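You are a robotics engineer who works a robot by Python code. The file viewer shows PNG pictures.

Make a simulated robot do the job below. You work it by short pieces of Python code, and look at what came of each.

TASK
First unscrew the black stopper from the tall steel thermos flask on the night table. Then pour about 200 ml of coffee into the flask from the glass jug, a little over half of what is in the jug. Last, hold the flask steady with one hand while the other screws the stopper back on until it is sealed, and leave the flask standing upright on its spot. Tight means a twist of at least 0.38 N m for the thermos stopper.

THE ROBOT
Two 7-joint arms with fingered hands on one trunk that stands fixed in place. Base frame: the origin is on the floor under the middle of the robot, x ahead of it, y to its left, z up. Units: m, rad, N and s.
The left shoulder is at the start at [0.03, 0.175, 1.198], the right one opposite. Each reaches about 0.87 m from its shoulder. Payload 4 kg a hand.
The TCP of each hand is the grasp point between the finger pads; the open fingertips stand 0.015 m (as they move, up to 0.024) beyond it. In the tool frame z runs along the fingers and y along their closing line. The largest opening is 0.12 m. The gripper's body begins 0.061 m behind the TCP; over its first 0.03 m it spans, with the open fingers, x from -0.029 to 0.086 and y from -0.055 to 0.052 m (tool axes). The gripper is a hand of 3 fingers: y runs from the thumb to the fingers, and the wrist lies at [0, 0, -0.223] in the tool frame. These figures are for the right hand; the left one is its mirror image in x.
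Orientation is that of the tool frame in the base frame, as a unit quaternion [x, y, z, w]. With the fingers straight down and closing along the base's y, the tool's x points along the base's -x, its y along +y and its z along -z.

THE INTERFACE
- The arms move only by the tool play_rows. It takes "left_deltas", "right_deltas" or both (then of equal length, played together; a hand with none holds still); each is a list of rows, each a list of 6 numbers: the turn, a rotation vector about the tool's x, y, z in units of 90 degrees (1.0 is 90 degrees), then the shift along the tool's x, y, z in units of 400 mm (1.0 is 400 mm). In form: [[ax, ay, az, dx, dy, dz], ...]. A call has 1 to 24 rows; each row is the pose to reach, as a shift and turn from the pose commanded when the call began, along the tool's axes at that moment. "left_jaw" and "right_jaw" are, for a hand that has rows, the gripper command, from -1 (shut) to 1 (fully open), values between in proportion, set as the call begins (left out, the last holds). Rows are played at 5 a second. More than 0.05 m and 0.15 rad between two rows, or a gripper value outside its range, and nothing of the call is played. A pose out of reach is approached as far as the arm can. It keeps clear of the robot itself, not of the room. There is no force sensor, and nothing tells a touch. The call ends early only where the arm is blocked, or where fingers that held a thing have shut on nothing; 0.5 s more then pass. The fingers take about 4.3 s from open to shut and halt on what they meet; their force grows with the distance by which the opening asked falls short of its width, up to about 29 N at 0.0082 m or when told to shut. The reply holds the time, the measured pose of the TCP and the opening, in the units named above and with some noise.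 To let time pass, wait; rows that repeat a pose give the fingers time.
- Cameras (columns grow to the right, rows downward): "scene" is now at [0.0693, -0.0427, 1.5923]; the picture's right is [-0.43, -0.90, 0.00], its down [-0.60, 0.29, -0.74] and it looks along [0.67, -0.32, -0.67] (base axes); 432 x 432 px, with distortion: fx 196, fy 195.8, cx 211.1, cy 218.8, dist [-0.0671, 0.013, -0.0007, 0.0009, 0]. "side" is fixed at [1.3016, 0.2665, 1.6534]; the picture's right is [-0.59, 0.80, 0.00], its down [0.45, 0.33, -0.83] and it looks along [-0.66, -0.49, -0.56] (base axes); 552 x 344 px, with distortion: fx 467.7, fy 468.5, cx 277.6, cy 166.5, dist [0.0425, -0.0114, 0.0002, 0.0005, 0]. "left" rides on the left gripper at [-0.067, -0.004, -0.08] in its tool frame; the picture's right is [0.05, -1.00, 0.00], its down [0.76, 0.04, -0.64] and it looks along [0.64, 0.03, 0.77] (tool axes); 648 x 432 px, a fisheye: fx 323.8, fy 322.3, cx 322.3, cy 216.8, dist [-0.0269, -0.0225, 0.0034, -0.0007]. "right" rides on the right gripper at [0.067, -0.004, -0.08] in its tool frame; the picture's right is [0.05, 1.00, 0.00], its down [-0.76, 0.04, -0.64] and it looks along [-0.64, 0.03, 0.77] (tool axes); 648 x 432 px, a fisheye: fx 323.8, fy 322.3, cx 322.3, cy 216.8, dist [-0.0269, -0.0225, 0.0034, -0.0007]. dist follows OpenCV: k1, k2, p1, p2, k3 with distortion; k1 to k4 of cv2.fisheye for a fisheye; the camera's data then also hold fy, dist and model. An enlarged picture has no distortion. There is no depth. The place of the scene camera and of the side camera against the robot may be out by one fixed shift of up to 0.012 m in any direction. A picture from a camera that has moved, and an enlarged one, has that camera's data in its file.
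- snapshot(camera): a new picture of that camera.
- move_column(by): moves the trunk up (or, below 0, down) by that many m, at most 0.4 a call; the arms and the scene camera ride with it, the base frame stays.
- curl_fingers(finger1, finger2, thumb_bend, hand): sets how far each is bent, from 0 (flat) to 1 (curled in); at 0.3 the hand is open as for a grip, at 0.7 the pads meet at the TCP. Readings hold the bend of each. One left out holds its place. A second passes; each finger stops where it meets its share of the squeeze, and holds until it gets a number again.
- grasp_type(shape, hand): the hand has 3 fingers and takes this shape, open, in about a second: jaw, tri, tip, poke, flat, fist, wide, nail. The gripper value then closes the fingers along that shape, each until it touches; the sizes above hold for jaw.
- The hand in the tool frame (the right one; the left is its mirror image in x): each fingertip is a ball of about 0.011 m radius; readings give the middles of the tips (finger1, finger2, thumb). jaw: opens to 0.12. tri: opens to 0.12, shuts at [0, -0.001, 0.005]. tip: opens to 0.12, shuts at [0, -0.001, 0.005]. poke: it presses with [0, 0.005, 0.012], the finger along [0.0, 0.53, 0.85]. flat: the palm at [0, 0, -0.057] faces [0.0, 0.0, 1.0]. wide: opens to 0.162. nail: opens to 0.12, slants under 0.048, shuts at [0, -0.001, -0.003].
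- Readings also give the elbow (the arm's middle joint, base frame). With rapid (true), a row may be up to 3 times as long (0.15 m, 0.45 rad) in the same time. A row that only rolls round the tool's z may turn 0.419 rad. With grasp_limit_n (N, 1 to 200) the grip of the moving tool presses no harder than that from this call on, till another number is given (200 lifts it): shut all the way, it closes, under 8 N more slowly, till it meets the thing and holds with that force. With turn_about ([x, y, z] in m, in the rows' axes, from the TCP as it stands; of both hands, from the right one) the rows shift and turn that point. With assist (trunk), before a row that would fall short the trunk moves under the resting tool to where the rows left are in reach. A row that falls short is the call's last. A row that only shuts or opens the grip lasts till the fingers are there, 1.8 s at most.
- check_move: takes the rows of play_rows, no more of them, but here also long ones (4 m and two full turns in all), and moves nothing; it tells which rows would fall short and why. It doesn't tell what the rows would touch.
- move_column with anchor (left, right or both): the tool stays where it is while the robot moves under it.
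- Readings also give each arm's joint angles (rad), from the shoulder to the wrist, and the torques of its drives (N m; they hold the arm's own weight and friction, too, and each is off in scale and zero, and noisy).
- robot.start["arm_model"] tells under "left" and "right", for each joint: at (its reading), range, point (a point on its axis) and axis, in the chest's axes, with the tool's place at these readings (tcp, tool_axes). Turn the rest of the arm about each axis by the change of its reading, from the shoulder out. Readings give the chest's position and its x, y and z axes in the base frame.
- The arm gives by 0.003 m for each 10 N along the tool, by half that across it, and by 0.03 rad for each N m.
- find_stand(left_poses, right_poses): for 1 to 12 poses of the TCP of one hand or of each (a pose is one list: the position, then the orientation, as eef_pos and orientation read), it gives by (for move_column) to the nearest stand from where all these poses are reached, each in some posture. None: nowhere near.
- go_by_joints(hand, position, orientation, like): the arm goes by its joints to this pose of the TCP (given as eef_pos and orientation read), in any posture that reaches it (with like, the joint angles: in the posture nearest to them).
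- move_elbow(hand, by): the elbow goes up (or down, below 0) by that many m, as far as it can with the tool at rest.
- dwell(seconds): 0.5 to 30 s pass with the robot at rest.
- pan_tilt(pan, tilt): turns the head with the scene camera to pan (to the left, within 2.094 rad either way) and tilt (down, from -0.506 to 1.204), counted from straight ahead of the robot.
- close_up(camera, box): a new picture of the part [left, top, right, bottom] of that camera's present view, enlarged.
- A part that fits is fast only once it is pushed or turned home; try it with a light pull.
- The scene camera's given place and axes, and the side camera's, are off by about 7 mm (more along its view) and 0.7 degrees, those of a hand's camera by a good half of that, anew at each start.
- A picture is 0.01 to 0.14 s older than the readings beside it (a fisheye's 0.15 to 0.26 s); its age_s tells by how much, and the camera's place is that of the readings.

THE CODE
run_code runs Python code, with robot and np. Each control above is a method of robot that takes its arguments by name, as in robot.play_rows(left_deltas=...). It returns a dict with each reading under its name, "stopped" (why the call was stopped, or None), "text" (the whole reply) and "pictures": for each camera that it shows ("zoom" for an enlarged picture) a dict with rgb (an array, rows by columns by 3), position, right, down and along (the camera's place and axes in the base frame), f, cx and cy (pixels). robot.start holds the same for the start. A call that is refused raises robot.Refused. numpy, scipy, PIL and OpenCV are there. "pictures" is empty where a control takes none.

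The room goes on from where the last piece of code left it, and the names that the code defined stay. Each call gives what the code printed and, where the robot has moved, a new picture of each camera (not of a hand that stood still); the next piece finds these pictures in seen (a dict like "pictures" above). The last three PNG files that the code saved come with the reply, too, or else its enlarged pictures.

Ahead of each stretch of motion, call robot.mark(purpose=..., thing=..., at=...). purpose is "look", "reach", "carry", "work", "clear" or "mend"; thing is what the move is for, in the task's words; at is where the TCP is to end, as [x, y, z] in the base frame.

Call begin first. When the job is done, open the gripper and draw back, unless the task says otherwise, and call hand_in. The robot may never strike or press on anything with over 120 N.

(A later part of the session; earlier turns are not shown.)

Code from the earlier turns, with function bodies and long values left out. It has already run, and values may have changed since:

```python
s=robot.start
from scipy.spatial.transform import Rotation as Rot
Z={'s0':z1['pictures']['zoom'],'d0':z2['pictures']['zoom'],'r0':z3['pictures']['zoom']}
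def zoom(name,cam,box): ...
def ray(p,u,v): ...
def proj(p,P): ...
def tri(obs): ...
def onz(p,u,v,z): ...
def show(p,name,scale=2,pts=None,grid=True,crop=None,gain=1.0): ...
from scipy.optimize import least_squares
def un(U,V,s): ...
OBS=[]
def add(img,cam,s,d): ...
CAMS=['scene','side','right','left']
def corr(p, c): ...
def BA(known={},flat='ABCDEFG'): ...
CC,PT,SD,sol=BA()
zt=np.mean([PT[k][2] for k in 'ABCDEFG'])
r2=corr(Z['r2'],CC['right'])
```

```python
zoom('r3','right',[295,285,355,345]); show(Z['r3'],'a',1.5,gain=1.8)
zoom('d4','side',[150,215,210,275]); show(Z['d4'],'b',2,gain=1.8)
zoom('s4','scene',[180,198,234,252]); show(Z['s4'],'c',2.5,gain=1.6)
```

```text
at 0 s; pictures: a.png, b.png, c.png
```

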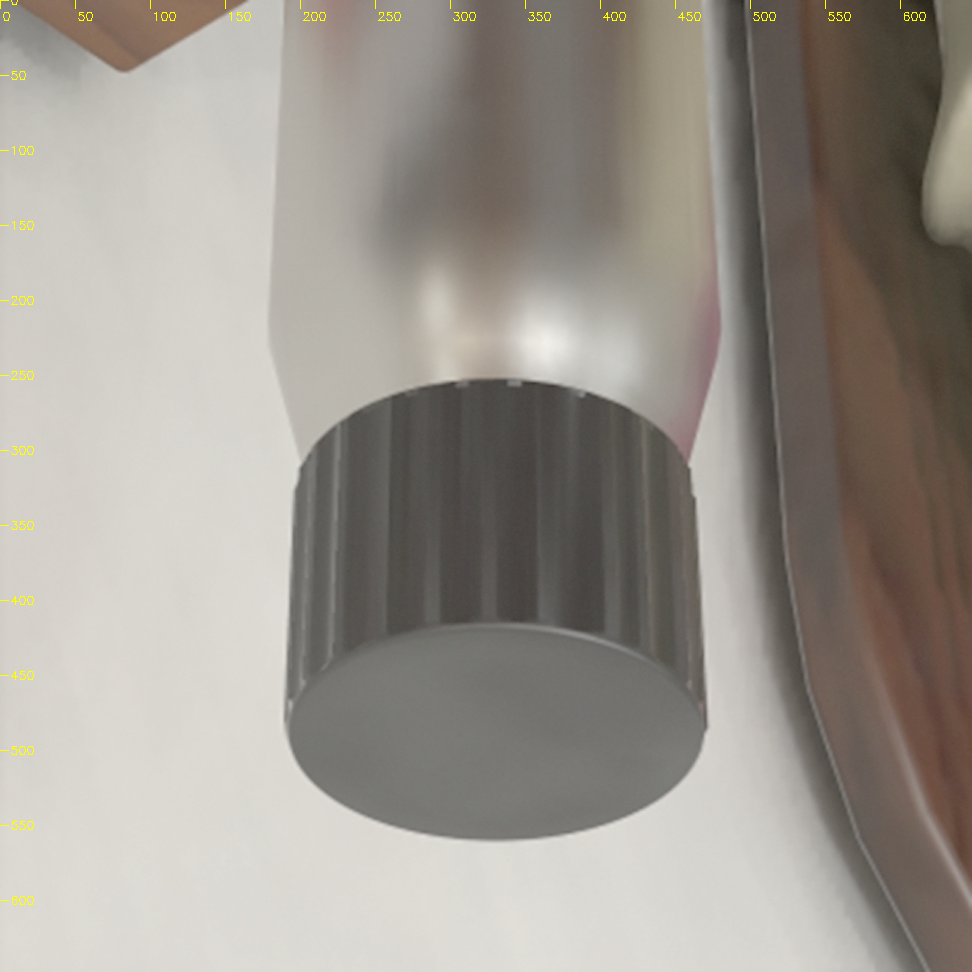

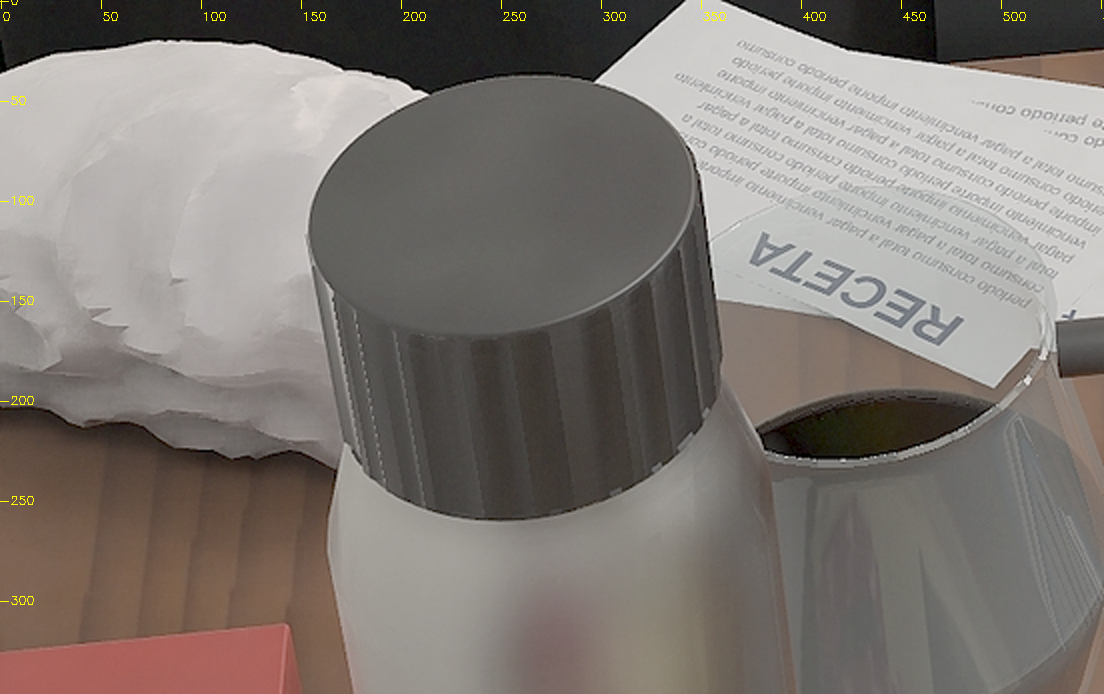

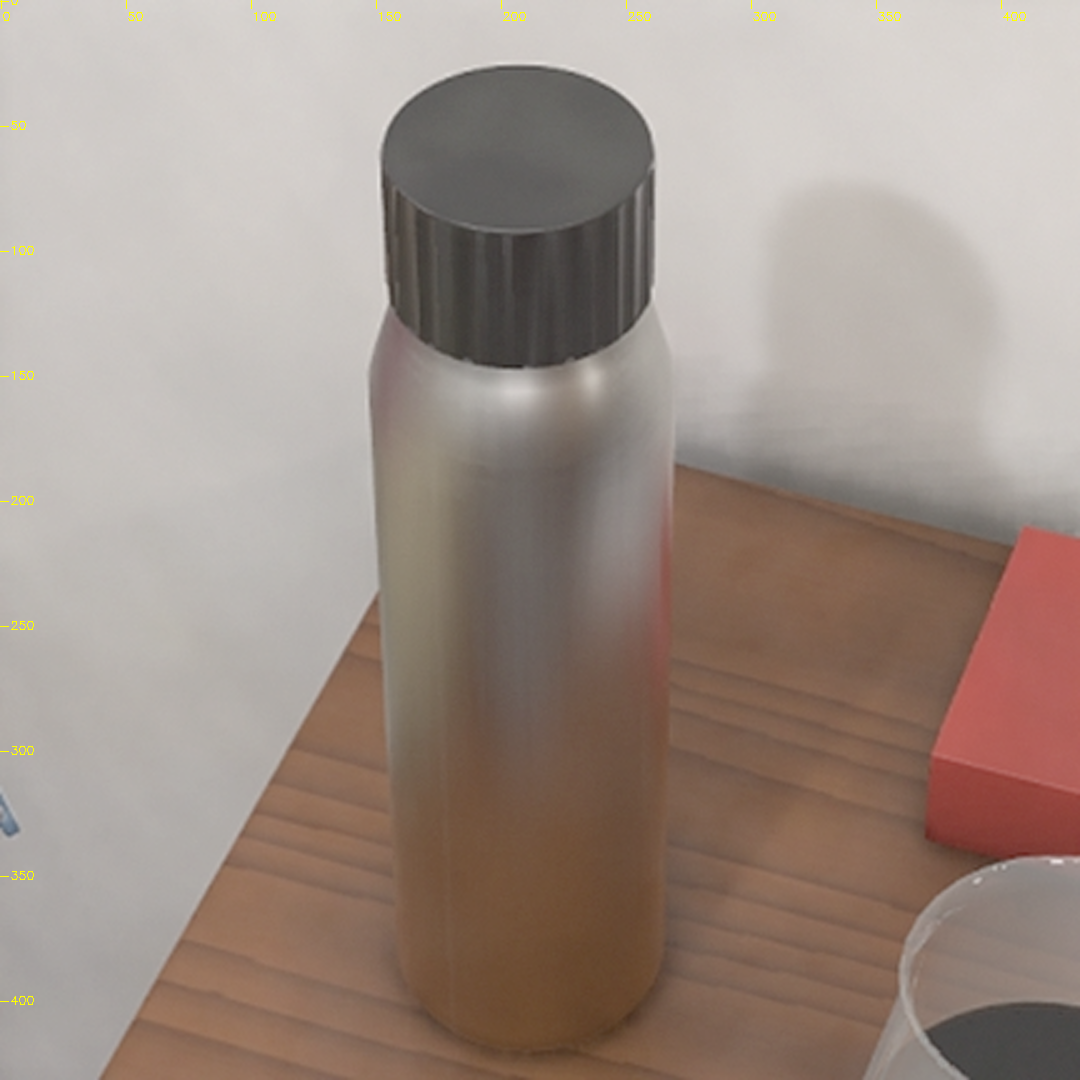

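```python
def C_(n):
    return corr(Z[n],CC[{'s':'scene','d':'side','r':'right','l':'left'}[n[0]]])
def fitcirc(obs,x0,fix={}):
    # obs: (pic,scale,[(U,V)]) ; params x,y,z,r horizontal circle
    free=[i for i in range(4) if i not in fix]
    rays=[ray(p,*un(U,V,s)) for p,s,L in obs for U,V in L]
    def full(x):
        q=np.array(x0,float)
        for i in fix:q[i]=fix[i]
        q[free]=x;return q
    def res(x):
        q=full(x);return [np.linalg.norm((o+d*(q[2]-o[2])/d[2])[:2]-q[:2])-q[3] for o,d in rays]
    s_=least_squares(res,np.array(x0,float)[free]);return full(s_.x),np.abs(s_.fun).max()
def sil(p,s,U,V,c):
    o,d=ray(p,*un(U,V,s));t=((np.array(c[:2])-o[:2])@d[:2])/(d[:2]@d[:2]);P=o+t*d
    return round(float(np.linalg.norm(P[:2]-c[:2])),4),round(float(P[2]),4)
def circ(x,y,z,r,n=72):
    a=np.linspace(0,2*np.pi,n,endpoint=False);return np.stack([x+r*np.cos(a),y+r*np.sin(a),z+0*a],1)
top,e=fitcirc([(C_('r3'),1.5,[(286,725),(706,730),(497,840),(497,624),(350,808),(645,808)]),(C_('d4'),2,[(308,228),(696,180),(530,75),(470,336)]),(C_('s4'),2.5,[(382,152),(655,150),(520,65),(518,234)])],[.81,-.37,.95,.033]);print('top',top,e)
print('skirt',fitcirc([(C_('r3'),1.5,[(495,378),(300,468),(690,468)]),(C_('d4'),2,[(505,521),(345,440),(710,410)]),(C_('s4'),2.5,[(520,369)])],[.81,-.37,.91,.033],{0:top[0],1:top[1]}))
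for n,s_,L in [('r3',1.5,[(268,335),(721,335),(285,5),(706,5)]),('s4',2.5,[(369,375),(676,375),(400,960),(665,955)]),('d4',2,[(327,545),(771,480)])]:
    print(n,[sil(C_(n),s_,U,V,top) for U,V in L])
print('base',fitcirc([(C_('s4'),2.5,[(530,1052),(430,1015),(635,1010)]),(C_('d2'),2.5,[(710,858),(630,815),(800,815)]),(C_('l2'),2,[(452,93),(397,40),(530,45)]),(C_('r1'),1.5,[(835,818),(700,875),(960,858)])],[.81,-.37,.62,.039]))
rim,e=fitcirc([(C_('s1'),2,[(279,230),(644,260),(450,103),(470,389)]),(C_('r1'),1.5,[(143,670),(659,700),(410,887),(390,480)]),(C_('l2'),2,[(850,220),(903,290),(575,580),(625,648)]),(C_('d1'),2,[(370,236),(596,90)])],[.65,-.45,.72,.05]);print('rim',rim,e)
for n,s_,L in [('s1',2,[(222,410),(655,450),(280,255),(638,310),(270,560),(590,570)]),('r1',1.5,[(143,420),(728,470),(158,600),(660,670)]),('d1',2,[(659,295),(597,135),(620,460)])]:
    print(n,[sil(C_(n),s_,U,V,rim) for U,V in L])
print('jug base',fitcirc([(C_('s1'),2,[(440,661),(280,585),(570,600)]),(C_('r1'),1.5,[(425,140),(250,212),(610,205)]),(C_('d1'),2,[(400,590),(590,510)]),(C_('l2'),2,[(376,645)])],[.65,-.45,.62,.05],{0:rim[0],1:rim[1]}))
print('coffee',fitcirc([(C_('s1'),2,[(425,260),(307,290),(598,334)]),(C_('r1'),1.5,[(455,680),(205,562),(622,615)]),(C_('d1'),2,[(420,158),(300,198),(530,173)]),(C_('l2'),2,[(715,400),(694,335),(615,631)])],[.65,-.45,.67,.05],{0:rim[0],1:rim[1]}))
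print('belly',fitcirc([(C_('s1'),2,[(440,594),(270,520),(610,535)]),(C_('r1'),1.5,[(420,215),(200,305),(670,330)]),(C_('d1'),2,[(400,515),(600,425)]),(C_('l2'),2,[(416,630)])],[.65,-.45,.64,.06],{0:rim[0],1:rim[1]}))
print('handle root',tri([(C_('s1'),*un(411,412,2)),(C_('r1'),*un(586,510,1.5)),(C_('d1'),*un(596,117,2)),(C_('l2'),*un(553,606,2))]))
print('handle tip',tri([(C_('s1'),*un(342,722,2)),(C_('r1'),*un(783,155,1.5)),(C_('d1'),*un(804,307,2)),(C_('l2'),*un(329,767,2))]))
print('ear',tri([(C_('s0'),*un(760,570,3)),(C_('r2'),*un(603,918,2))]))
```

```text
top [ 0.8168 -0.3672  0.9485  0.0363] 0.0014366690577449354
skirt (array([ 0.8168, -0.3672,  0.9012,  0.0364]), np.float64(0.0005332568156777642))
r3 [(0.0427, 0.8697), (0.0432, 0.8704), (0.0423, 0.7905), (0.0445, 0.7915)]
s4 [(0.0423, 0.8694), (0.0436, 0.8673), (0.0426, 0.6169), (0.0431, 0.6165)]
d4 [(0.0431, 0.8708), (0.043, 0.8658)]
base (array([ 0.8168, -0.3663,  0.6202,  0.0424]), np.float64(0.0011885268312161676))
rim [ 0.649  -0.4588  0.7372  0.0483] 0.0005209203897986597
s1 [(0.0595, 0.6569), (0.0592, 0.6673), (0.0469, 0.7245), (0.0484, 0.7232), (0.0428, 0.5875), (0.0475, 0.6066)]
r1 [(0.0582, 0.6737), (0.0596, 0.6617), (0.0476, 0.727), (0.0478, 0.7268)]
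d1 [(0.0599, 0.6607), (0.0476, 0.7163), (0.0472, 0.6027)]
jug base (array([ 0.649 , -0.4588,  0.6174,  0.0489]), np.float64(0.0016592235874647102))
coffee (array([ 0.649 , -0.4588,  0.66  ,  0.0561]), np.float64(0.002051533213680193))
belly (array([ 0.649 , -0.4588,  0.6532,  0.0546]), np.float64(0.003007905503085377))
handle root (array([ 0.6161, -0.4255,  0.7225]), [0.0008, 0.0003, 0.0007, 0.001])
handle tip (array([ 0.5811, -0.3914,  0.6507]), [0.0002, 0.0002, 0.0002, 0.0004])
ear (array([ 0.669 , -0.5448,  0.7103]), [0.0013, 0.0013])
at 0 s; pictures: none, as the robot has not moved
```

```python
AM=s['arm_model']
def fk(h,q,cz,pts=False):
    m=AM[h];R=np.eye(3);t=np.zeros(3);P=[]
    for i in range(7):
        p=np.array(m['point'][i]);a=np.array(m['axis'][i]);P.append(R@p+t+[0,0,cz])
        Ri=Rot.from_rotvec(a/np.linalg.norm(a)*(q[i]-m['at'][i])).as_matrix()
        t=R@(p-Ri@p)+t;R=R@Ri
    out=(R@np.array(m['tcp'])+t+[0,0,cz],R@np.array(m['tool_axes']).T)
    return out+(np.array(P),) if pts else out
def ik(h,p,R,cz,q0,w=0.002):
    lo,hi=np.array(AM[h]['range']).T
    def res(q):
        pp,RR=fk(h,q,cz);return np.r_[pp-p,0.3*Rot.from_matrix(RR@R.T).as_rotvec(),w*(q-q0)]
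    so=least_squares(res,np.clip(q0,lo+.011,hi-.011),bounds=(lo+.01,hi-.01));return so.x,np.linalg.norm(so.fun[:6])
D=np.radians
def Rz(a): return Rot.from_euler('z',a).as_matrix()
def Rside(head,pitch=0):
    # right hand, camera on top
    z=np.array([np.cos(head)*np.cos(pitch),np.sin(head)*np.cos(pitch),-np.sin(pitch)]);y=np.array([np.sin(head),-np.cos(head),0]);return np.stack([np.cross(y,z),y,z],1)
def Rdown(yaw): return Rz(yaw)@np.diag([-1.,1,-1])
def pose7(p,R): return [float(x) for x in list(p)+list(Rot.from_matrix(R).as_quat())]
ZT=0.618;FL=np.array([0.8168,-0.367]);JG=np.array([0.649,-0.4588])
qR0=np.array(s['right_joint angles']);qL0=np.array(s['left_joint angles'])
print(fk('right',qR0,1.1975))
for q4 in [0.04,0.2,0.4,0.6,0.8,1.0]:
    q=qR0.copy();q[3]=q4;P=fk('right',q,0,True)[2];print(q4,np.linalg.norm(P[5]-P[1]))
# jug volume against tilt
prof_h=np.array([0.003,0.042,0.104,0.119]);prof_r=np.array([0.0475,0.0572,0.045,0.0463])
g=np.arange(-0.06,0.06,0.001)+0.0005;hh=np.arange(0.003,0.119,0.0005)+0.00025
XX,HH=np.meshgrid(g,hh);W=2*np.sqrt(np.clip(np.interp(HH,prof_h,prof_r)**2-XX**2,0,None))*0.001*0.0005*1e6
def cap(t): return W[(HH*np.cos(t)-XX*np.sin(t))<(0.119*np.cos(t)-0.0463*np.sin(t))].sum()
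print([(h_,round(W[HH<h_].sum())) for h_ in [0.02,0.025,0.04,0.042,0.045]])
print([(t,round(cap(D(t)))) for t in range(54,90,2)])
for cz in [0.95,1.0,1.05]:
    print(cz,ik('right',np.r_[FL,0.80],Rside(D(-14)),cz,np.array([0.2,1.2,0,0.8,0,-0.5,1.2])))
print(robot.find_stand(right_poses=[pose7(np.r_[FL,0.80],Rside(D(-14)))])['text'])
print(robot.find_stand(left_poses=[pose7(np.r_[FL,0.85],Rside(D(-35)))])['text'])
```

```text
(array([ 0.2928, -0.4001,  1.1901]), array([[-1.    , -0.0001, -0.0001],
       [-0.0001,  1.    ,  0.0003],
       [ 0.0001,  0.0003, -1.    ]]))
0.04 0.6413693734394809
0.2 0.6440448409043319
0.4 0.6416054358849269
0.6 0.6327655230298864
0.8 0.6176138644140745
1.0 0.5963026586291662
[(0.02, 132), (0.025, 175), (0.04, 316), (0.042, 337), (0.045, 367)]
[(54, 445), (56, 412), (58, 379), (60, 348), (62, 318), (64, 288), (66, 261), (68, 233), (70, 208), (72, 183), (74, 160), (76, 137), (78, 117), (80, 97), (82, 78), (84, 61), (86, 45), (88, 31)]
0.95 (array([ 0.309 ,  1.2893,  0.0042,  0.9107, -0.1187, -0.7154,  1.3225]), np.float64(9.94531199985714e-06))
1.0 (array([ 0.3301,  1.4331, -0.0111,  0.7637, -0.153 , -0.7161,  1.3656]), np.float64(1.1827928202675227e-05))
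1.05 (array([ 0.3491,  1.6368, -0.0481,  0.4845, -0.1851, -0.6475,  1.4363]), np.float64(5.47194099813633e-05))
by: None
by: None
at 0 s; pictures: scene, side
```

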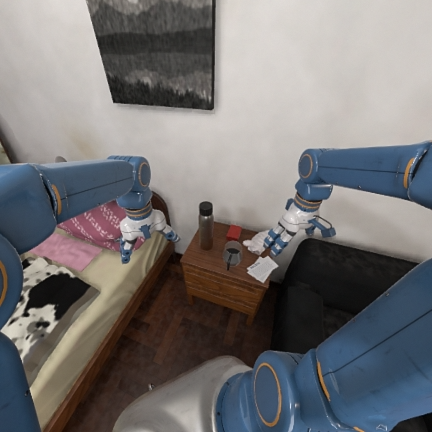

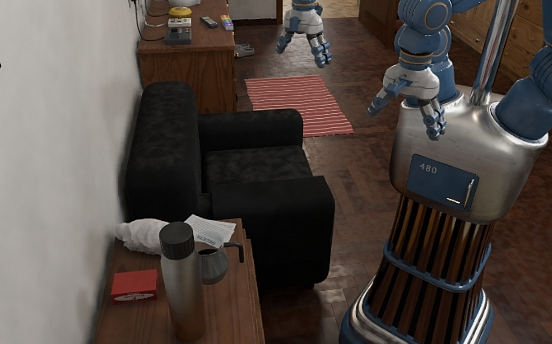

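```python
def row(p0,R0,p,R): return [float(x) for x in np.r_[Rot.from_matrix(R0.T@R).as_rotvec()/(np.pi/2),R0.T@(np.asarray(p)-p0)/0.4]]
CMD={h:(np.array(s[h+'_eef_pos']),Rot.from_quat(s[h+'_orientation']).as_matrix()) for h in ['left','right']}
for z in [0.80,0.84]:
  for pitch in [0,12,25]:
    print(z,pitch,[robot.find_stand(right_poses=[pose7(np.r_[FL-b*np.array([.97,-.24]),z],Rside(D(-14),D(pitch)))])['by'] for b in [0,0.03,0.06,0.12]])
print(robot.check_move(right_deltas=[row(*CMD['right'],np.r_[FL,0.80+0.25],Rside(D(-14)))])['text'])
```

```text
0.8 0 [None, -0.2, -0.2, -0.2]
0.8 12 [-0.2, -0.2, -0.2, -0.2]
0.8 25 [None, -0.2, -0.2, -0.2]
0.84 0 [-0.2, -0.2, -0.2, -0.2]
0.84 12 [-0.2, -0.2, -0.2, -0.1]
0.84 25 [-0.2, -0.2, -0.2, -0.1]
every row is in reach
right fingertips at the last pose, as now bent (base frame): [[0.805, -0.437, 1.066], [0.805, -0.437, 1.036], [0.838, -0.298, 1.051]]
at 0 s; pictures: scene, side
```

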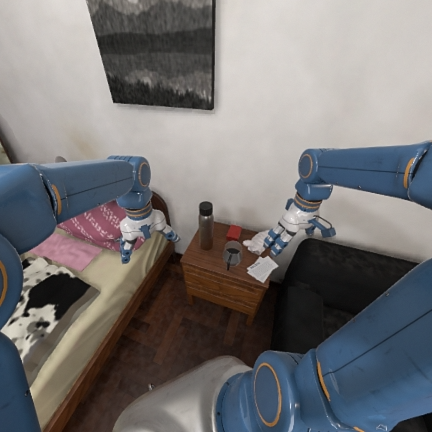

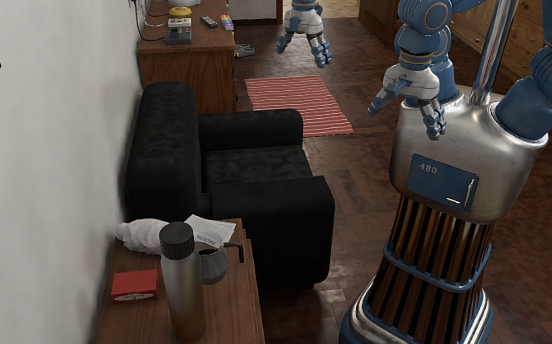

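```python
for dz in [0.22,0.2,0.18,0.16,0.14]:
    p=np.r_[FL,0.80+dz];R=Rside(D(-14));w=p-0.2228*R[:,2]
    print(dz,round(np.linalg.norm(w-[0.03,-0.175,1.1975]),4),robot.check_move(right_deltas=[row(*CMD['right'],p,R)])['text'].split('\n')[0])
tv=np.array([0.709,0.705]);nv=np.array([0.705,-0.709]);T0=np.array([0.4049,-0.5428])
TMP=T0+0.385*tv+0.08*nv;print(TMP,np.linalg.norm(TMP-[.03,-.175]))
def Ry(a): return Rot.from_euler('y',a).as_matrix()
def pour_pose(lip,psi,tau,phi,theta,hg):
    Rj=Rz(psi)@Ry(tau);o=lip-Rj@np.array([0.048,0,0.119])
    return o+Rj@np.array([0,0,hg]),Rj@Rside(phi,theta)
for theta,hg in [(45,0.091),(50,0.088)]:
 for phi in [-60,-45,45,60]:
  out=[]
  for tau in [0,30,60,76]:
    best=None
    for psi in range(-180,180,3):
        p,R=pour_pose(np.r_[TMP-0.01*np.array([np.cos(D(psi)),np.sin(D(psi))]),0.965],D(psi),D(tau),D(phi),D(theta),hg);w=p-0.2228*R[:,2]
        d=np.linalg.norm(w[:2]-[.03,-.175])
        if best is None or d<best[0]: best=(round(float(d),3),psi,round(float(w[2]),3))
    out.append(best)
  print(theta,phi,out)
```

```text
0.22 0.6133 every row is in reach
0.2 0.6194 every row is in reach
0.18 0.6261 every row is in reach
0.16 0.6333 every row is in reach
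0.14 0.6411 every row is in reach
[ 0.7343 -0.3281] 0.7207130283614969
45 -60 [(0.528, 36, 1.095), (0.574, 57, 1.141), (0.579, 93, 1.14), (0.56, 108, 1.119)]
45 -45 [(0.518, 21, 1.095), (0.582, 42, 1.157), (0.607, 87, 1.168), (0.585, 111, 1.151)]
45 45 [(0.518, -45, 1.095), (0.582, -63, 1.157), (0.607, -117, 1.168), (0.585, -138, 1.151)]
45 60 [(0.528, -54, 1.095), (0.574, -78, 1.141), (0.579, -117, 1.14), (0.56, -135, 1.119)]
50 -60 [(0.541, 30, 1.105), (0.589, 57, 1.146), (0.587, 102, 1.138), (0.564, 117, 1.115)]
50 -45 [(0.532, 18, 1.105), (0.598, 45, 1.161), (0.613, 96, 1.164), (0.586, 123, 1.144)]
50 45 [(0.532, -45, 1.105), (0.598, -69, 1.161), (0.613, -126, 1.164), (0.586, -141, 1.144)]
50 60 [(0.541, -57, 1.105), (0.589, -84, 1.146), (0.587, -123, 1.138), (0.564, -138, 1.115)]
at 0 s; pictures: scene, side
```

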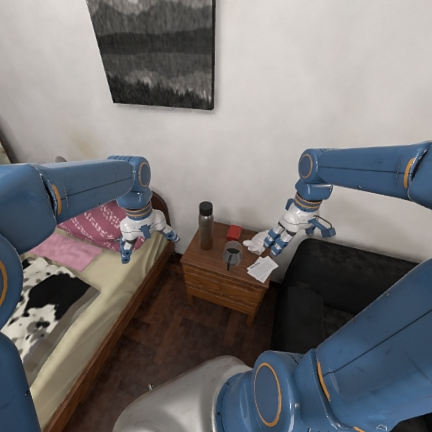

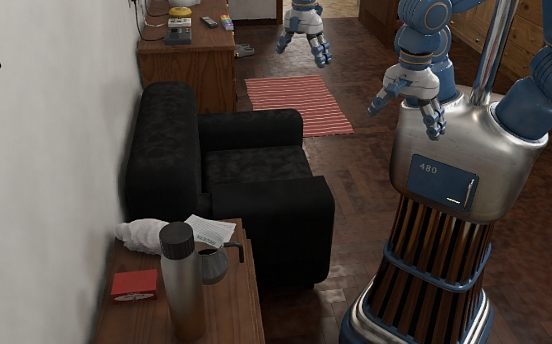

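```python
from scipy.interpolate import CubicSpline
LAST={}
LOG=[]
def upd(r):
    LAST.update({k:v for k,v in r.items() if k!='pictures'});LOG.append(dict(LAST));return r
upd(s)
def meas(h,r=None):
    r=r or LAST
    return np.array(r[h+'_eef_pos']),Rot.from_quat(r[h+'_orientation']).as_matrix()
def rep(hs=('left','right')):
    print('t',LAST['t'],'stopped',LAST['stopped'],'chest',LAST['chest position'])
    for h in hs:
        p,R=meas(h);print(h,p,'err',p-CMD[h][0],'rot',Rot.from_matrix(R@CMD[h][1].T).as_rotvec(),'gap',LAST[h+'_finger_gap'],'\n   q',LAST[h+'_joint angles'],'tq',LAST[h+'_joint torques'],'\n   tips',LAST[h+'_fingertips'],LAST[h+'_bend'])
def ease(n,k=None):
    k=k if k is not None else max(1,n//4)
    v=np.minimum(1,np.minimum(np.arange(n)+.5,n-.5-np.arange(n))/k);return np.cumsum(v)/v.sum()
def slerp(R0,R1,u): return R0@Rot.from_rotvec(u*Rot.from_matrix(R0.T@R1).as_rotvec()).as_matrix()
def bez(P,u):
    P=[np.array(p,float) for p in P]
    while len(P)>1: P=[(1-u)*a+u*b for a,b in zip(P[:-1],P[1:])]
    return P[0]
def line(h,p,R=None,n=8,via=[],k=None):
    p0,R0=CMD[h];R=R0 if R is None else R
    return [(bez([p0]+list(via)+[p],u),slerp(R0,R,u)) for u in ease(n,k)]
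def steps(h,T):
    T=[CMD[h]]+list(T)
    return round(max(np.linalg.norm(a[0]-b[0]) for a,b in zip(T[:-1],T[1:])),4),round(max(Rot.from_matrix(a[1].T@b[1]).magnitude() for a,b in zip(T[:-1],T[1:])),4)
def args(left,right):
    kw={}
    for h,T in (('left',left),('right',right)):
        if T is not None: kw[h+'_deltas']=[row(*CMD[h],p,R) for p,R in T]
    return kw
def check(left=None,right=None):
    for h,T in (('left',left),('right',right)):
        if T is not None: print(h,'steps',steps(h,T))
    print(robot.check_move(**args(left,right))['text'])
def play(left=None,right=None,**kw):
    r=upd(robot.play_rows(**args(left,right),**kw))
    for h,T in (('left',left),('right',right)):
        if T is not None: CMD[h]=(np.array(T[-1][0]),np.array(T[-1][1]))
    if r['stopped']: print('STOPPED',r['text'])
    return r
def simq(h,T,every=3):
    q=np.array(LAST[h+'_joint angles']);cz=LAST['chest position'][2]
    for i,(p,R) in enumerate(T):
        q,e=ik(h,p,R,cz,q)
        if i%every==every-1 or i==len(T)-1: print(i,p,q.round(2),round(e,4))
def jaw(gap): return float(np.clip(gap/0.06-1,-1,1))
HF=D(-13);RF=Rside(HF);ZG=0.803
robot.mark(purpose='reach',thing='thermos flask',at=[float(FL[0]),float(FL[1]),ZG])
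r=upd(robot.move_column(by=-0.2))
print(r['text'])
for h in CMD: CMD[h]=(CMD[h][0]+[0,0,-0.2],CMD[h][1])
rep()
pre=np.r_[FL,ZG]-0.105*RF[:,2]
TR=line('right',pre,RF,24,via=[pre-0.2*RF[:,2]+[0,0,0.03]],k=3)
p0,R0=CMD['left']
TL=[(p0+u*(np.array([0.49,-0.02,1.04])-p0),Rz(-2.9*u)@R0) for u in ease(24,3)]
simq('right',TR);simq('left',TL,12);check(TL,TR)
```

```text
t: 3.0
left_eef_pos: [0.4456, -0.0385, 0.9804]
left_orientation: [0.0, 1.0, 0.0, -0.001]
left_finger_gap: 0.1201
left_shape: jaw
left_bend: [0.3, 0.3, 0.3]
left_fingertips: [[-0.0152, 0.0711, 0.0049], [0.015, 0.0711, 0.0052], [0.0, -0.0719, 0.0028]]
left_joint angles: [-0.789, 0.62, -0.309, 1.539, -0.134, 1.185, 2.152]
left_joint torques: [-4.43, -11.0, 1.06, -4.06, 0.07, 0.02, 0.13]
left_elbow: [0.195, 0.1215, 1.2856]
right_eef_pos: [0.2942, -0.3996, 0.9912]
right_orientation: [0.0, 1.0, 0.0, 0.0]
right_finger_gap: 0.1201
right_shape: jaw
right_bend: [0.3, 0.3, 0.3]
right_fingertips: [[0.0151, 0.0691, 0.0054], [-0.0149, 0.0694, 0.005], [0.0001, -0.0713, 0.0026]]
right_joint angles: [0.456, -0.131, -0.021, 1.997, -0.346, 1.133, -1.923]
right_joint torques: [-0.54, -9.18, 2.88, -6.7, -0.17, -0.19, -0.11]
right_elbow: [0.0229, -0.2864, 1.3118]
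trunk travel left (down, up): [-0.059, 0.481]
chest position: [-0.0009, -0.0015, 0.9979]
chest axes: [[1.0, 0.0004, -0.0003], [-0.0004, 1.0, 0.0001], [0.0003, -0.0001, 1.0]]
head pan, tilt: [-0.447, 0.733]
t 3.0 stopped None chest [-0.0009, -0.0015, 0.9979]
left [ 0.4456 -0.0385  0.9804] err [-0.0002  0.0005  0.0016] rot [0. 0. 0.] gap 0.1201 
   q [-0.789, 0.62, -0.309, 1.539, -0.134, 1.185, 2.152] tq [-4.43, -11.0, 1.06, -4.06, 0.07, 0.02, 0.13] 
   tips [[-0.0152, 0.0711, 0.0049], [0.015, 0.0711, 0.0052], [0.0, -0.0719, 0.0028]] [0.3, 0.3, 0.3]
right [ 0.2942 -0.3996  0.9912] err [ 0.0017 -0.0004  0.0014] rot [0. 0. 0.] gap 0.1201 
   q [0.456, -0.131, -0.021, 1.997, -0.346, 1.133, -1.923] tq [-0.54, -9.18, 2.88, -6.7, -0.17, -0.19, -0.11] 
   tips [[0.0151, 0.0691, 0.0054], [-0.0149, 0.0694, 0.005], [0.0001, -0.0713, 0.0026]] [0.3, 0.3, 0.3]
2 [ 0.3248 -0.3855  0.968 ] [ 0.4  -0.05  0.07  2.05 -0.55  1.04 -1.79] 0.0
5 [ 0.3884 -0.3627  0.9284] [ 0.25  0.17  0.15  2.1  -1.02  1.01 -1.51] 0.0
8 [ 0.4506 -0.3458  0.894 ] [ 0.12  0.42  0.13  2.09 -1.45  1.1  -1.35] 0.0
11 [ 0.5116 -0.3348  0.8647] [ 0.04  0.65  0.05  2.03 -1.83  1.2  -1.32] 0.0
14 [ 0.5712 -0.3298  0.8406] [-0.    0.85 -0.06  1.95 -2.19  1.27 -1.37] 0.0
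17 [ 0.6295 -0.3308  0.8217] [-0.    1.01 -0.21  1.82 -2.56  1.28 -1.45] 0.0
20 [ 0.6865 -0.3377  0.8079] [-0.12  1.21 -0.59  1.63 -2.85  1.17 -1.33] 0.0
23 [ 0.7145 -0.3434  0.803 ] [-0.27  1.52 -1.07  1.48 -2.85  1.08 -0.96] 0.0
11 [ 0.4679 -0.0295  1.0094] [-0.55  0.62  0.01  1.39 -0.31  1.33  0.78] 0.0
23 [ 0.49 -0.02  1.04] [-0.37  0.67  0.3   1.22 -0.47  1.49 -0.62] 0.0
left steps (np.float64(0.0037), 0.1381)
right steps (np.float64(0.0267), 0.142)
every row is in reach
left fingertips at the last pose, as now bent (base frame): [[0.492, -0.092, 1.036], [0.521, -0.085, 1.036], [0.472, 0.05, 1.038]]
right fingertips at the last pose, as now bent (base frame): [[0.704, -0.413, 0.819], [0.704, -0.413, 0.789], [0.734, -0.274, 0.804]]
at 3 s; pictures: scene, right, left, side
```

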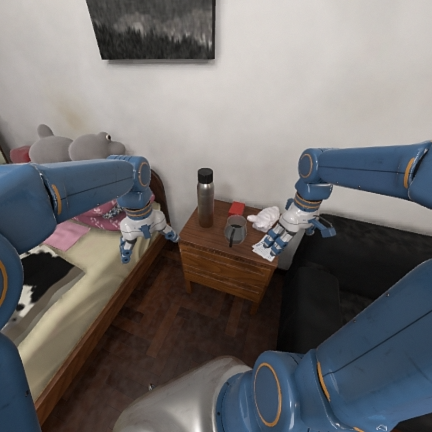

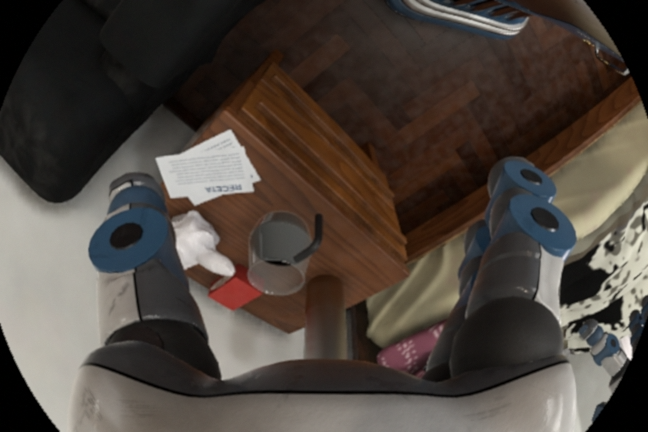

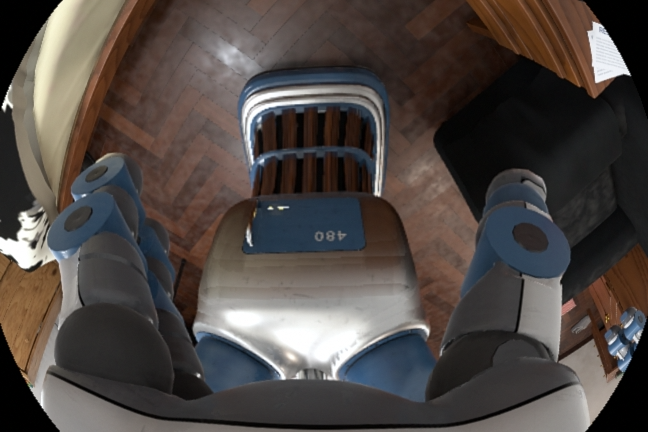

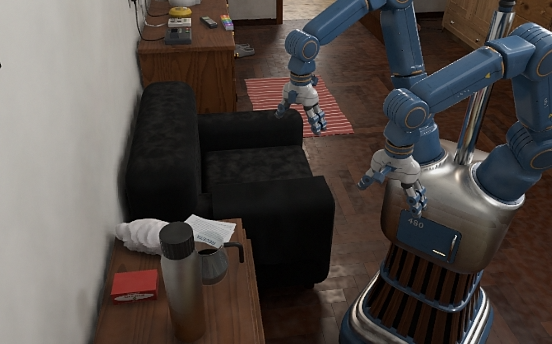

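```python
r=robot.check_move(**args(None,TR));print({k:v for k,v in r.items() if k!='pictures'})
def swivel(h,q):
    P=fk(h,q,0,True)[2];S,E,W_=P[1],P[3],P[5];u=(W_-S)/np.linalg.norm(W_-S)
    up=np.array([0,0,1.])-u[2]*u;up/=np.linalg.norm(up);rt=np.cross(u,up);e=E-S
    return np.arctan2(e@rt,e@up)
def iksw(h,p,R,cz,q0,sw):
    lo,hi=np.array(AM[h]['range']).T
    def res(q):
        pp,RR=fk(h,q,cz);return np.r_[pp-p,0.3*Rot.from_matrix(RR@R.T).as_rotvec(),0.05*(swivel(h,q)-sw)]
    so=least_squares(res,np.clip(q0,lo+.011,hi-.011),bounds=(lo+.01,hi-.01));return so.x,np.linalg.norm(so.fun)
print('swivel now',np.degrees(swivel('right',qR0)),np.degrees(swivel('left',qL0)))
ST=np.array([0.53,-0.04])
keys={'pre':(pre,RF),'flask':(np.r_[FL,ZG],RF),'station':(np.r_[ST,ZG+.03],Rside(D(35))),'tmp':(np.r_[TMP,ZG],RF),'jug':(np.r_[JG,ZT+.089],Rside(D(-45),D(48)))}
for tau,psi in [(0,30),(30,60),(60,95),(76,95)]:
    keys['pour%d'%tau]=pour_pose(np.r_[TMP,0.965],D(psi),D(tau),D(-55),D(48),.089)
for sw in [0,25,50,70]:
    print('sw',sw);q=np.array([0.3,1.2,0,1.2,0,-0.9,1.3])
    for k,(p,R) in keys.items():
        q,e=iksw('right',p,R,0.998,q,D(sw));print('  ',k,q.round(2),round(e,4),fk('right',q,.998,True)[2][3].round(2))
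zoom('r5','right',[235,200,335,300]); 
show(C_('r5'),'a',1.5,gain=1.5,pts=np.vstack([circ(*JG,0.7372,0.0483),circ(*JG,0.66,0.0595),circ(*JG,0.618,0.049),circ(*FL,0.618,0.043)]))
```

```text
{'stopped': None, 'text': 'right hand would fall short: row 13 (row 13: the arm would meet the other arm; short by 0.008 m and 0.052 rad; another posture of the arm reaches the last pose; with assist the robot looks for a place from which the rows are in reach)\nright fingertips at the last pose, as now bent (base frame): [[0.704, -0.413, 0.819], [0.704, -0.413, 0.789], [0.734, -0.274, 0.804]]', 'right hand would fall short': 'row 13 (row 13: the arm would meet the other arm; short by 0.008 m and 0.052 rad; another posture of the arm reaches the last pose; with assist the robot looks for a place from which the rows are in reach)', 'right fingertips at the last pose, as now bent (base frame)': [[0.704, -0.413, 0.819], [0.704, -0.413, 0.789], [0.734, -0.274, 0.804]]}
swivel now 21.173871982477976 -7.881678908091856
sw 0
   pre [ 0.12  1.18 -0.37  1.48 -0.02 -1.16  1.58] 0.0 [ 0.35 -0.26  1.07]
   flask [ 0.21  1.44 -0.34  0.78 -0.03 -0.73  1.59] 0.0 [ 0.35 -0.26  0.98]
   station [-0.23  1.06 -0.4   2.19 -0.59 -1.63  1.53] 0.0 [ 0.33 -0.17  1.14]
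   tmp [ 0.09  1.22 -0.37  1.4   0.02 -1.11  1.56] 0.0 [ 0.35 -0.24  1.06]
   jug [ 0.18  1.1  -0.37  1.27  1.58 -0.3   0.34] 0.0 [ 0.33 -0.28  1.09]
   pour0 [-0.17  0.74 -0.52  1.32  2.73 -0.38 -1.02] 0.0 [ 0.28 -0.23  1.22]
   pour30 [-0.06  0.86 -0.44  0.89  2.85 -0.83 -1.91] 0.0007 [ 0.3  -0.24  1.18]
   pour60 [-0.1   0.88 -0.45  0.89  2.67 -0.66 -2.51] 0.0 [ 0.31 -0.23  1.18]
   pour76 [-0.19  0.87 -0.46  1.03  2.13 -0.64 -2.14] 0.0 [ 0.3  -0.21  1.19]
sw 25
   pre [ 0.42  1.14  0.09  1.48 -0.2  -1.13  1.25] 0.0 [ 0.32 -0.33  1.05]
   flask [ 0.37  1.42  0.09  0.78 -0.23 -0.71  1.33] 0.0 [ 0.34 -0.29  0.97]
   station [ 0.2   1.    0.05  2.19 -0.74 -1.38  1.22] 0.0 [ 0.32 -0.28  1.12]
   tmp [ 0.38  1.18  0.08  1.4  -0.16 -1.09  1.23] 0.0 [ 0.33 -0.32  1.05]
   jug [ 0.46  1.07  0.12  1.27  1.31 -0.56  0.26] 0.0 [ 0.31 -0.34  1.07]
   pour0 [ 0.21  0.69  0.13  1.32  2.   -0.58 -0.59] 0.0 [ 0.27 -0.3   1.2 ]
   pour30 [ 0.17  0.84  0.1   0.89  2.34 -0.93 -1.7 ] 0.0 [ 0.3  -0.28  1.17]
   pour60 [ 0.14  0.84  0.1   0.89  2.12 -0.8  -2.3 ] 0.0 [ 0.3  -0.27  1.17]
   pour76 [ 0.08  0.83  0.1   1.03  1.68 -0.85 -2.03] 0.0 [ 0.3  -0.26  1.18]
sw 50
   pre [ 0.71  1.23  0.53  1.48 -0.36 -1.04  0.92] 0.0 [ 0.29 -0.39  1.01]
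   flask [ 0.52  1.46  0.51  0.78 -0.43 -0.65  1.07] 0.0 [ 0.33 -0.32  0.95]
   station [ 0.62  1.1   0.49  2.19 -0.82 -1.09  0.92] 0.0 [ 0.29 -0.37  1.06]
   tmp [ 0.65  1.26  0.52  1.4  -0.32 -1.02  0.91] 0.0 [ 0.3  -0.37  1.  ]
   jug [ 0.72  1.16  0.59  1.27  1.08 -0.81  0.1 ] 0.0 [ 0.28 -0.39  1.03]
   pour0 [ 0.56  0.8   0.73  1.32  1.59 -0.84 -0.49] 0.0 [ 0.26 -0.36  1.16]
   pour30 [ 0.39  0.9   0.64  0.89  1.89 -1.09 -1.58] 0.0 [ 0.3  -0.32  1.14]
   pour60 [ 0.36  0.91  0.64  0.89  1.67 -0.98 -2.22] 0.0 [ 0.3  -0.31  1.14]
   pour76 [ 0.33  0.91  0.65  1.03  1.31 -1.07 -2.06] 0.0 [ 0.3  -0.3   1.15]
sw 70
   pre [ 0.9   1.37  0.85  1.48 -0.46 -0.94  0.65] 0.0 [ 0.26 -0.42  0.95]
   flask [ 0.62  1.54  0.85  0.78 -0.58 -0.58  0.86] 0.0 [ 0.32 -0.33  0.93]
   station [ 0.88  1.27  0.77  2.19 -0.81 -0.86  0.66] 0.0 [ 0.26 -0.42  0.99]
   tmp [ 0.83  1.4   0.84  1.4  -0.43 -0.93  0.65] 0.0 [ 0.27 -0.4   0.95]
   jug [ 0.87  1.29  0.93  1.27  0.9  -0.99 -0.05] 0.0 [ 0.26 -0.42  0.99]
   pour0 [ 0.72  0.97  1.12  1.32  1.34 -1.06 -0.52] 0.0 [ 0.26 -0.39  1.11]
   pour30 [ 0.51  1.01  1.03  0.89  1.56 -1.24 -1.56] 0.0 [ 0.3  -0.34  1.11]
   pour60 [ 0.48  1.02  1.02  0.89  1.37 -1.14 -2.23] 0.0 [ 0.3  -0.33  1.11]
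   pour76 [ 0.46  1.03  1.03  1.03  1.04 -1.24 -2.13] 0.0 [ 0.31 -0.33  1.11]
at 3 s; pictures: scene, side, a.png
```

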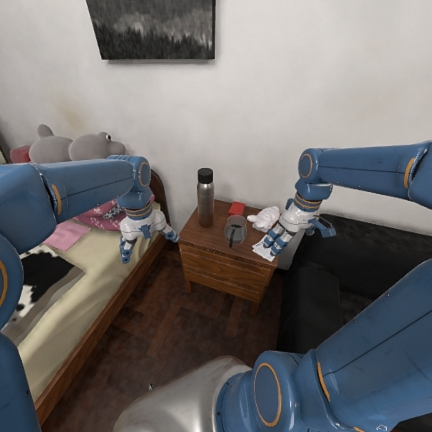

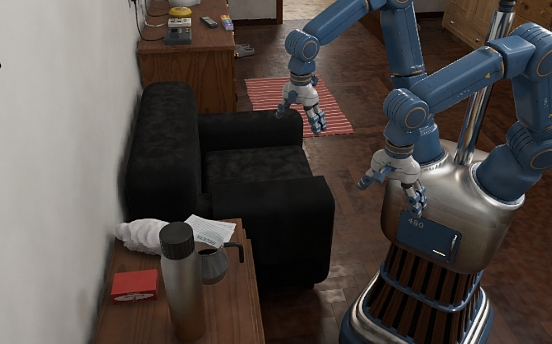

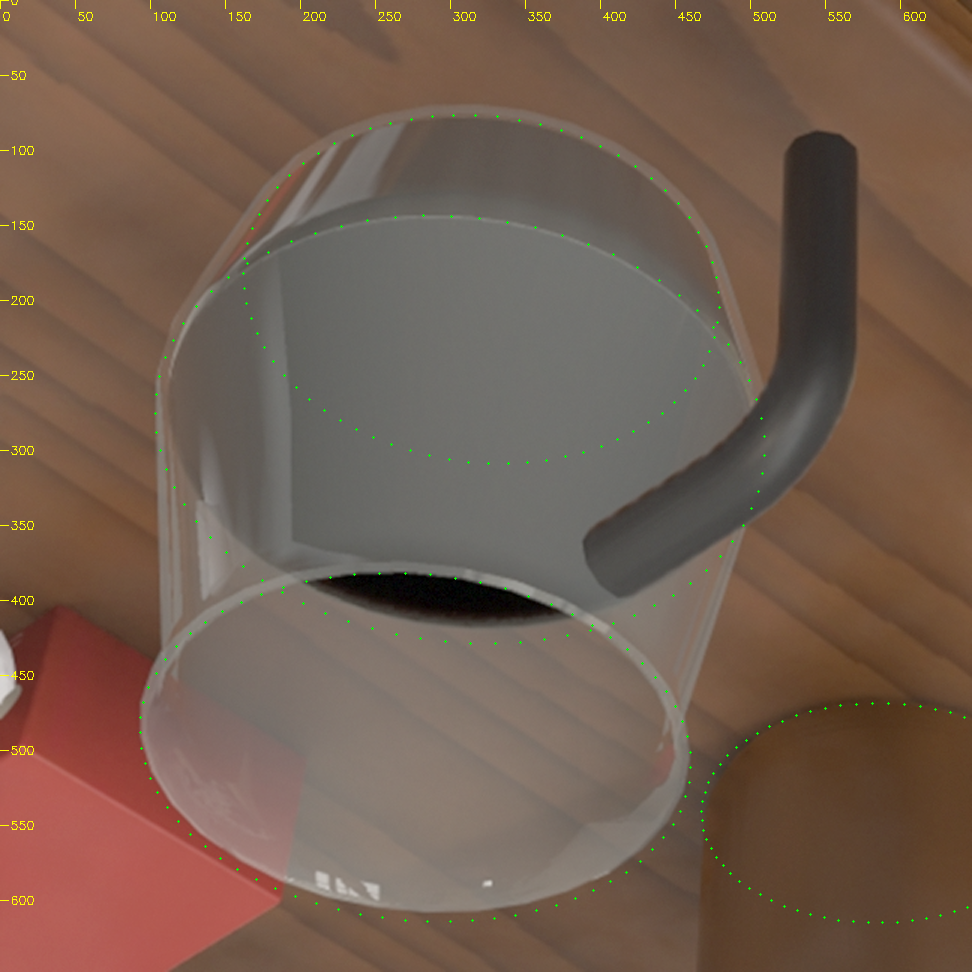

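```python
pre=np.r_[FL,ZG+0.025]-0.115*RF[:,2]
qg,e=iksw('right',pre,RF,0.998,np.array([0.7,1.2,0.5,1.5,-0.36,-1.0,0.9]),D(45));print(qg,e)
qa=np.array(LAST['right_joint angles'])
for u in np.linspace(0,1,11):
    p,R,P=fk('right',qa+u*(qg-qa),0.998,True)
    print(round(u,1),p.round(3),(p+R@[0,.08,0]).round(3),(p+R@[0,-.08,0]).round(3),'wrist',P[5].round(3))
```

```text
[ 0.6753  1.1296  0.471   1.5776 -0.2929 -1.0775  0.9536] 5.365742079465596e-14
0.0 [ 0.293 -0.399  0.992] [ 0.293 -0.319  0.992] [ 0.293 -0.479  0.992] wrist [ 0.293 -0.399  1.214]
0.1 [ 0.363 -0.404  0.966] [ 0.382 -0.326  0.967] [ 0.344 -0.482  0.965] wrist [ 0.33  -0.398  1.186]
0.2 [ 0.43  -0.401  0.942] [ 0.466 -0.33   0.951] [ 0.394 -0.472  0.932] wrist [ 0.363 -0.394  1.154]
0.3 [ 0.494 -0.392  0.919] [ 0.542 -0.333  0.943] [ 0.445 -0.451  0.895] wrist [ 0.393 -0.388  1.118]
0.4 [ 0.551 -0.379  0.9  ] [ 0.606 -0.338  0.94 ] [ 0.496 -0.42   0.859] wrist [ 0.419 -0.381  1.079]
0.5 [ 0.601 -0.364  0.883] [ 0.655 -0.346  0.94 ] [ 0.547 -0.382  0.827] wrist [ 0.441 -0.371  1.038]
0.6 [ 0.642 -0.35   0.87 ] [ 0.687 -0.359  0.936] [ 0.597 -0.341  0.805] wrist [ 0.459 -0.359  0.996]
0.7 [ 0.674 -0.339  0.86 ] [ 0.705 -0.376  0.924] [ 0.643 -0.303  0.796] wrist [ 0.472 -0.345  0.953]
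0.8 [ 0.695 -0.334  0.85 ] [ 0.709 -0.394  0.902] [ 0.682 -0.274  0.799] wrist [ 0.481 -0.329  0.911]
0.9 [ 0.706 -0.335  0.84 ] [ 0.702 -0.409  0.869] [ 0.71  -0.26   0.812] wrist [ 0.487 -0.311  0.869]
1.0 [ 0.705 -0.341  0.828] [ 0.687 -0.419  0.828] [ 0.723 -0.263  0.828] wrist [ 0.488 -0.291  0.828]
at 3 s; pictures: none, as the robot has not moved
```

```python
robot.mark(purpose='reach',thing='thermos flask',at=[float(FL[0]),float(FL[1]),ZG])
ps=pose7(pre,RF)
r=upd(robot.go_by_joints(hand='right',position=ps[:3],orientation=ps[3:],like=[float(x) for x in qg]))
CMD['right']=(pre.copy(),RF.copy());rep()
```

```text
t 6.7 stopped None chest [-0.0007, -0.0014, 0.9982]
left [ 0.4462 -0.0388  0.9783] err [ 0.0004  0.0002 -0.0005] rot [0. 0. 0.] gap 0.1201 
   q [-0.789, 0.621, -0.309, 1.541, -0.134, 1.183, 2.152] tq [-4.7, -11.35, 1.08, -4.27, 0.07, 0.09, 0.13] 
   tips [[-0.0152, 0.0711, 0.0049], [0.015, 0.0711, 0.0052], [0.0, -0.0719, 0.0028]] [0.3, 0.3, 0.3]
right [ 0.7045 -0.3405  0.8272] err [-0.0002  0.0006 -0.0008] rot [ 0.0014 -0.0002  0.0045] gap 0.1201 
   q [0.681, 1.129, 0.476, 1.581, -0.3, -1.077, 0.955] tq [-3.85, -23.76, 8.66, -3.4, -0.92, -1.65, -0.04] 
   tips [[0.0154, 0.0706, 0.0054], [-0.0144, 0.071, 0.0051], [0.0001, -0.0713, 0.0026]] [0.3, 0.3, 0.3]
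at 7 s; pictures: scene, right, side
```

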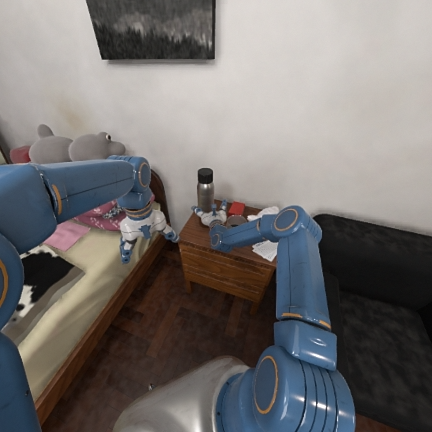

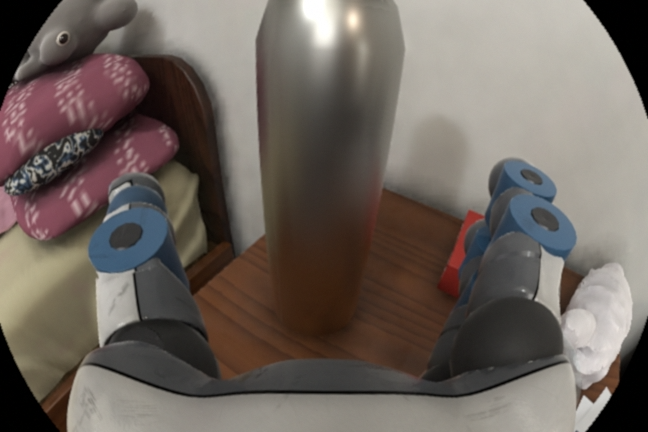

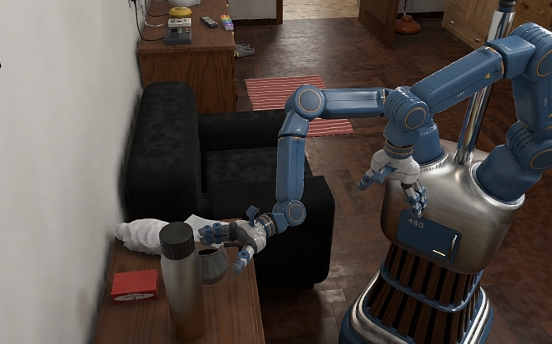

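```python
def tipsW(h):
    p,R=meas(h);return p+np.array(LAST[h+'_fingertips'])@R.T
def ball(pic,c,r=0.011,n=24):
    d=c-pic['position'];d/=np.linalg.norm(d);a=np.cross(d,[0.1,0.2,1]);a/=np.linalg.norm(a);b=np.cross(d,a)
    t=np.linspace(0,2*np.pi,n,endpoint=False);return c+r*(np.outer(np.cos(t),a)+np.outer(np.sin(t),b))
Z['r6']=robot.snapshot(camera='right')['pictures']['right']
show(C_('r6'),'a',2,pts=np.vstack([circ(*FL,z,0.043) for z in [0.618,0.75,0.869]]+[circ(*FL,0.901,0.0364)]+[ball(C_('r6'),c) for c in tipsW('right')]),gain=1.3)
zoom('d6','side',[185,200,295,280])
show(C_('d6'),'b',2.5,pts=np.vstack([ball(C_('d6'),c) for c in tipsW('right')]),gain=1.3)
zoom('s6','scene',[178,162,248,232])
show(C_('s6'),'c',2.5,pts=np.vstack([ball(C_('s6'),c) for c in tipsW('right')]+[circ(*FL,0.9485,0.0364)]),gain=1.3)
```

```text
at 7 s; pictures: a.png, b.png, c.png
```

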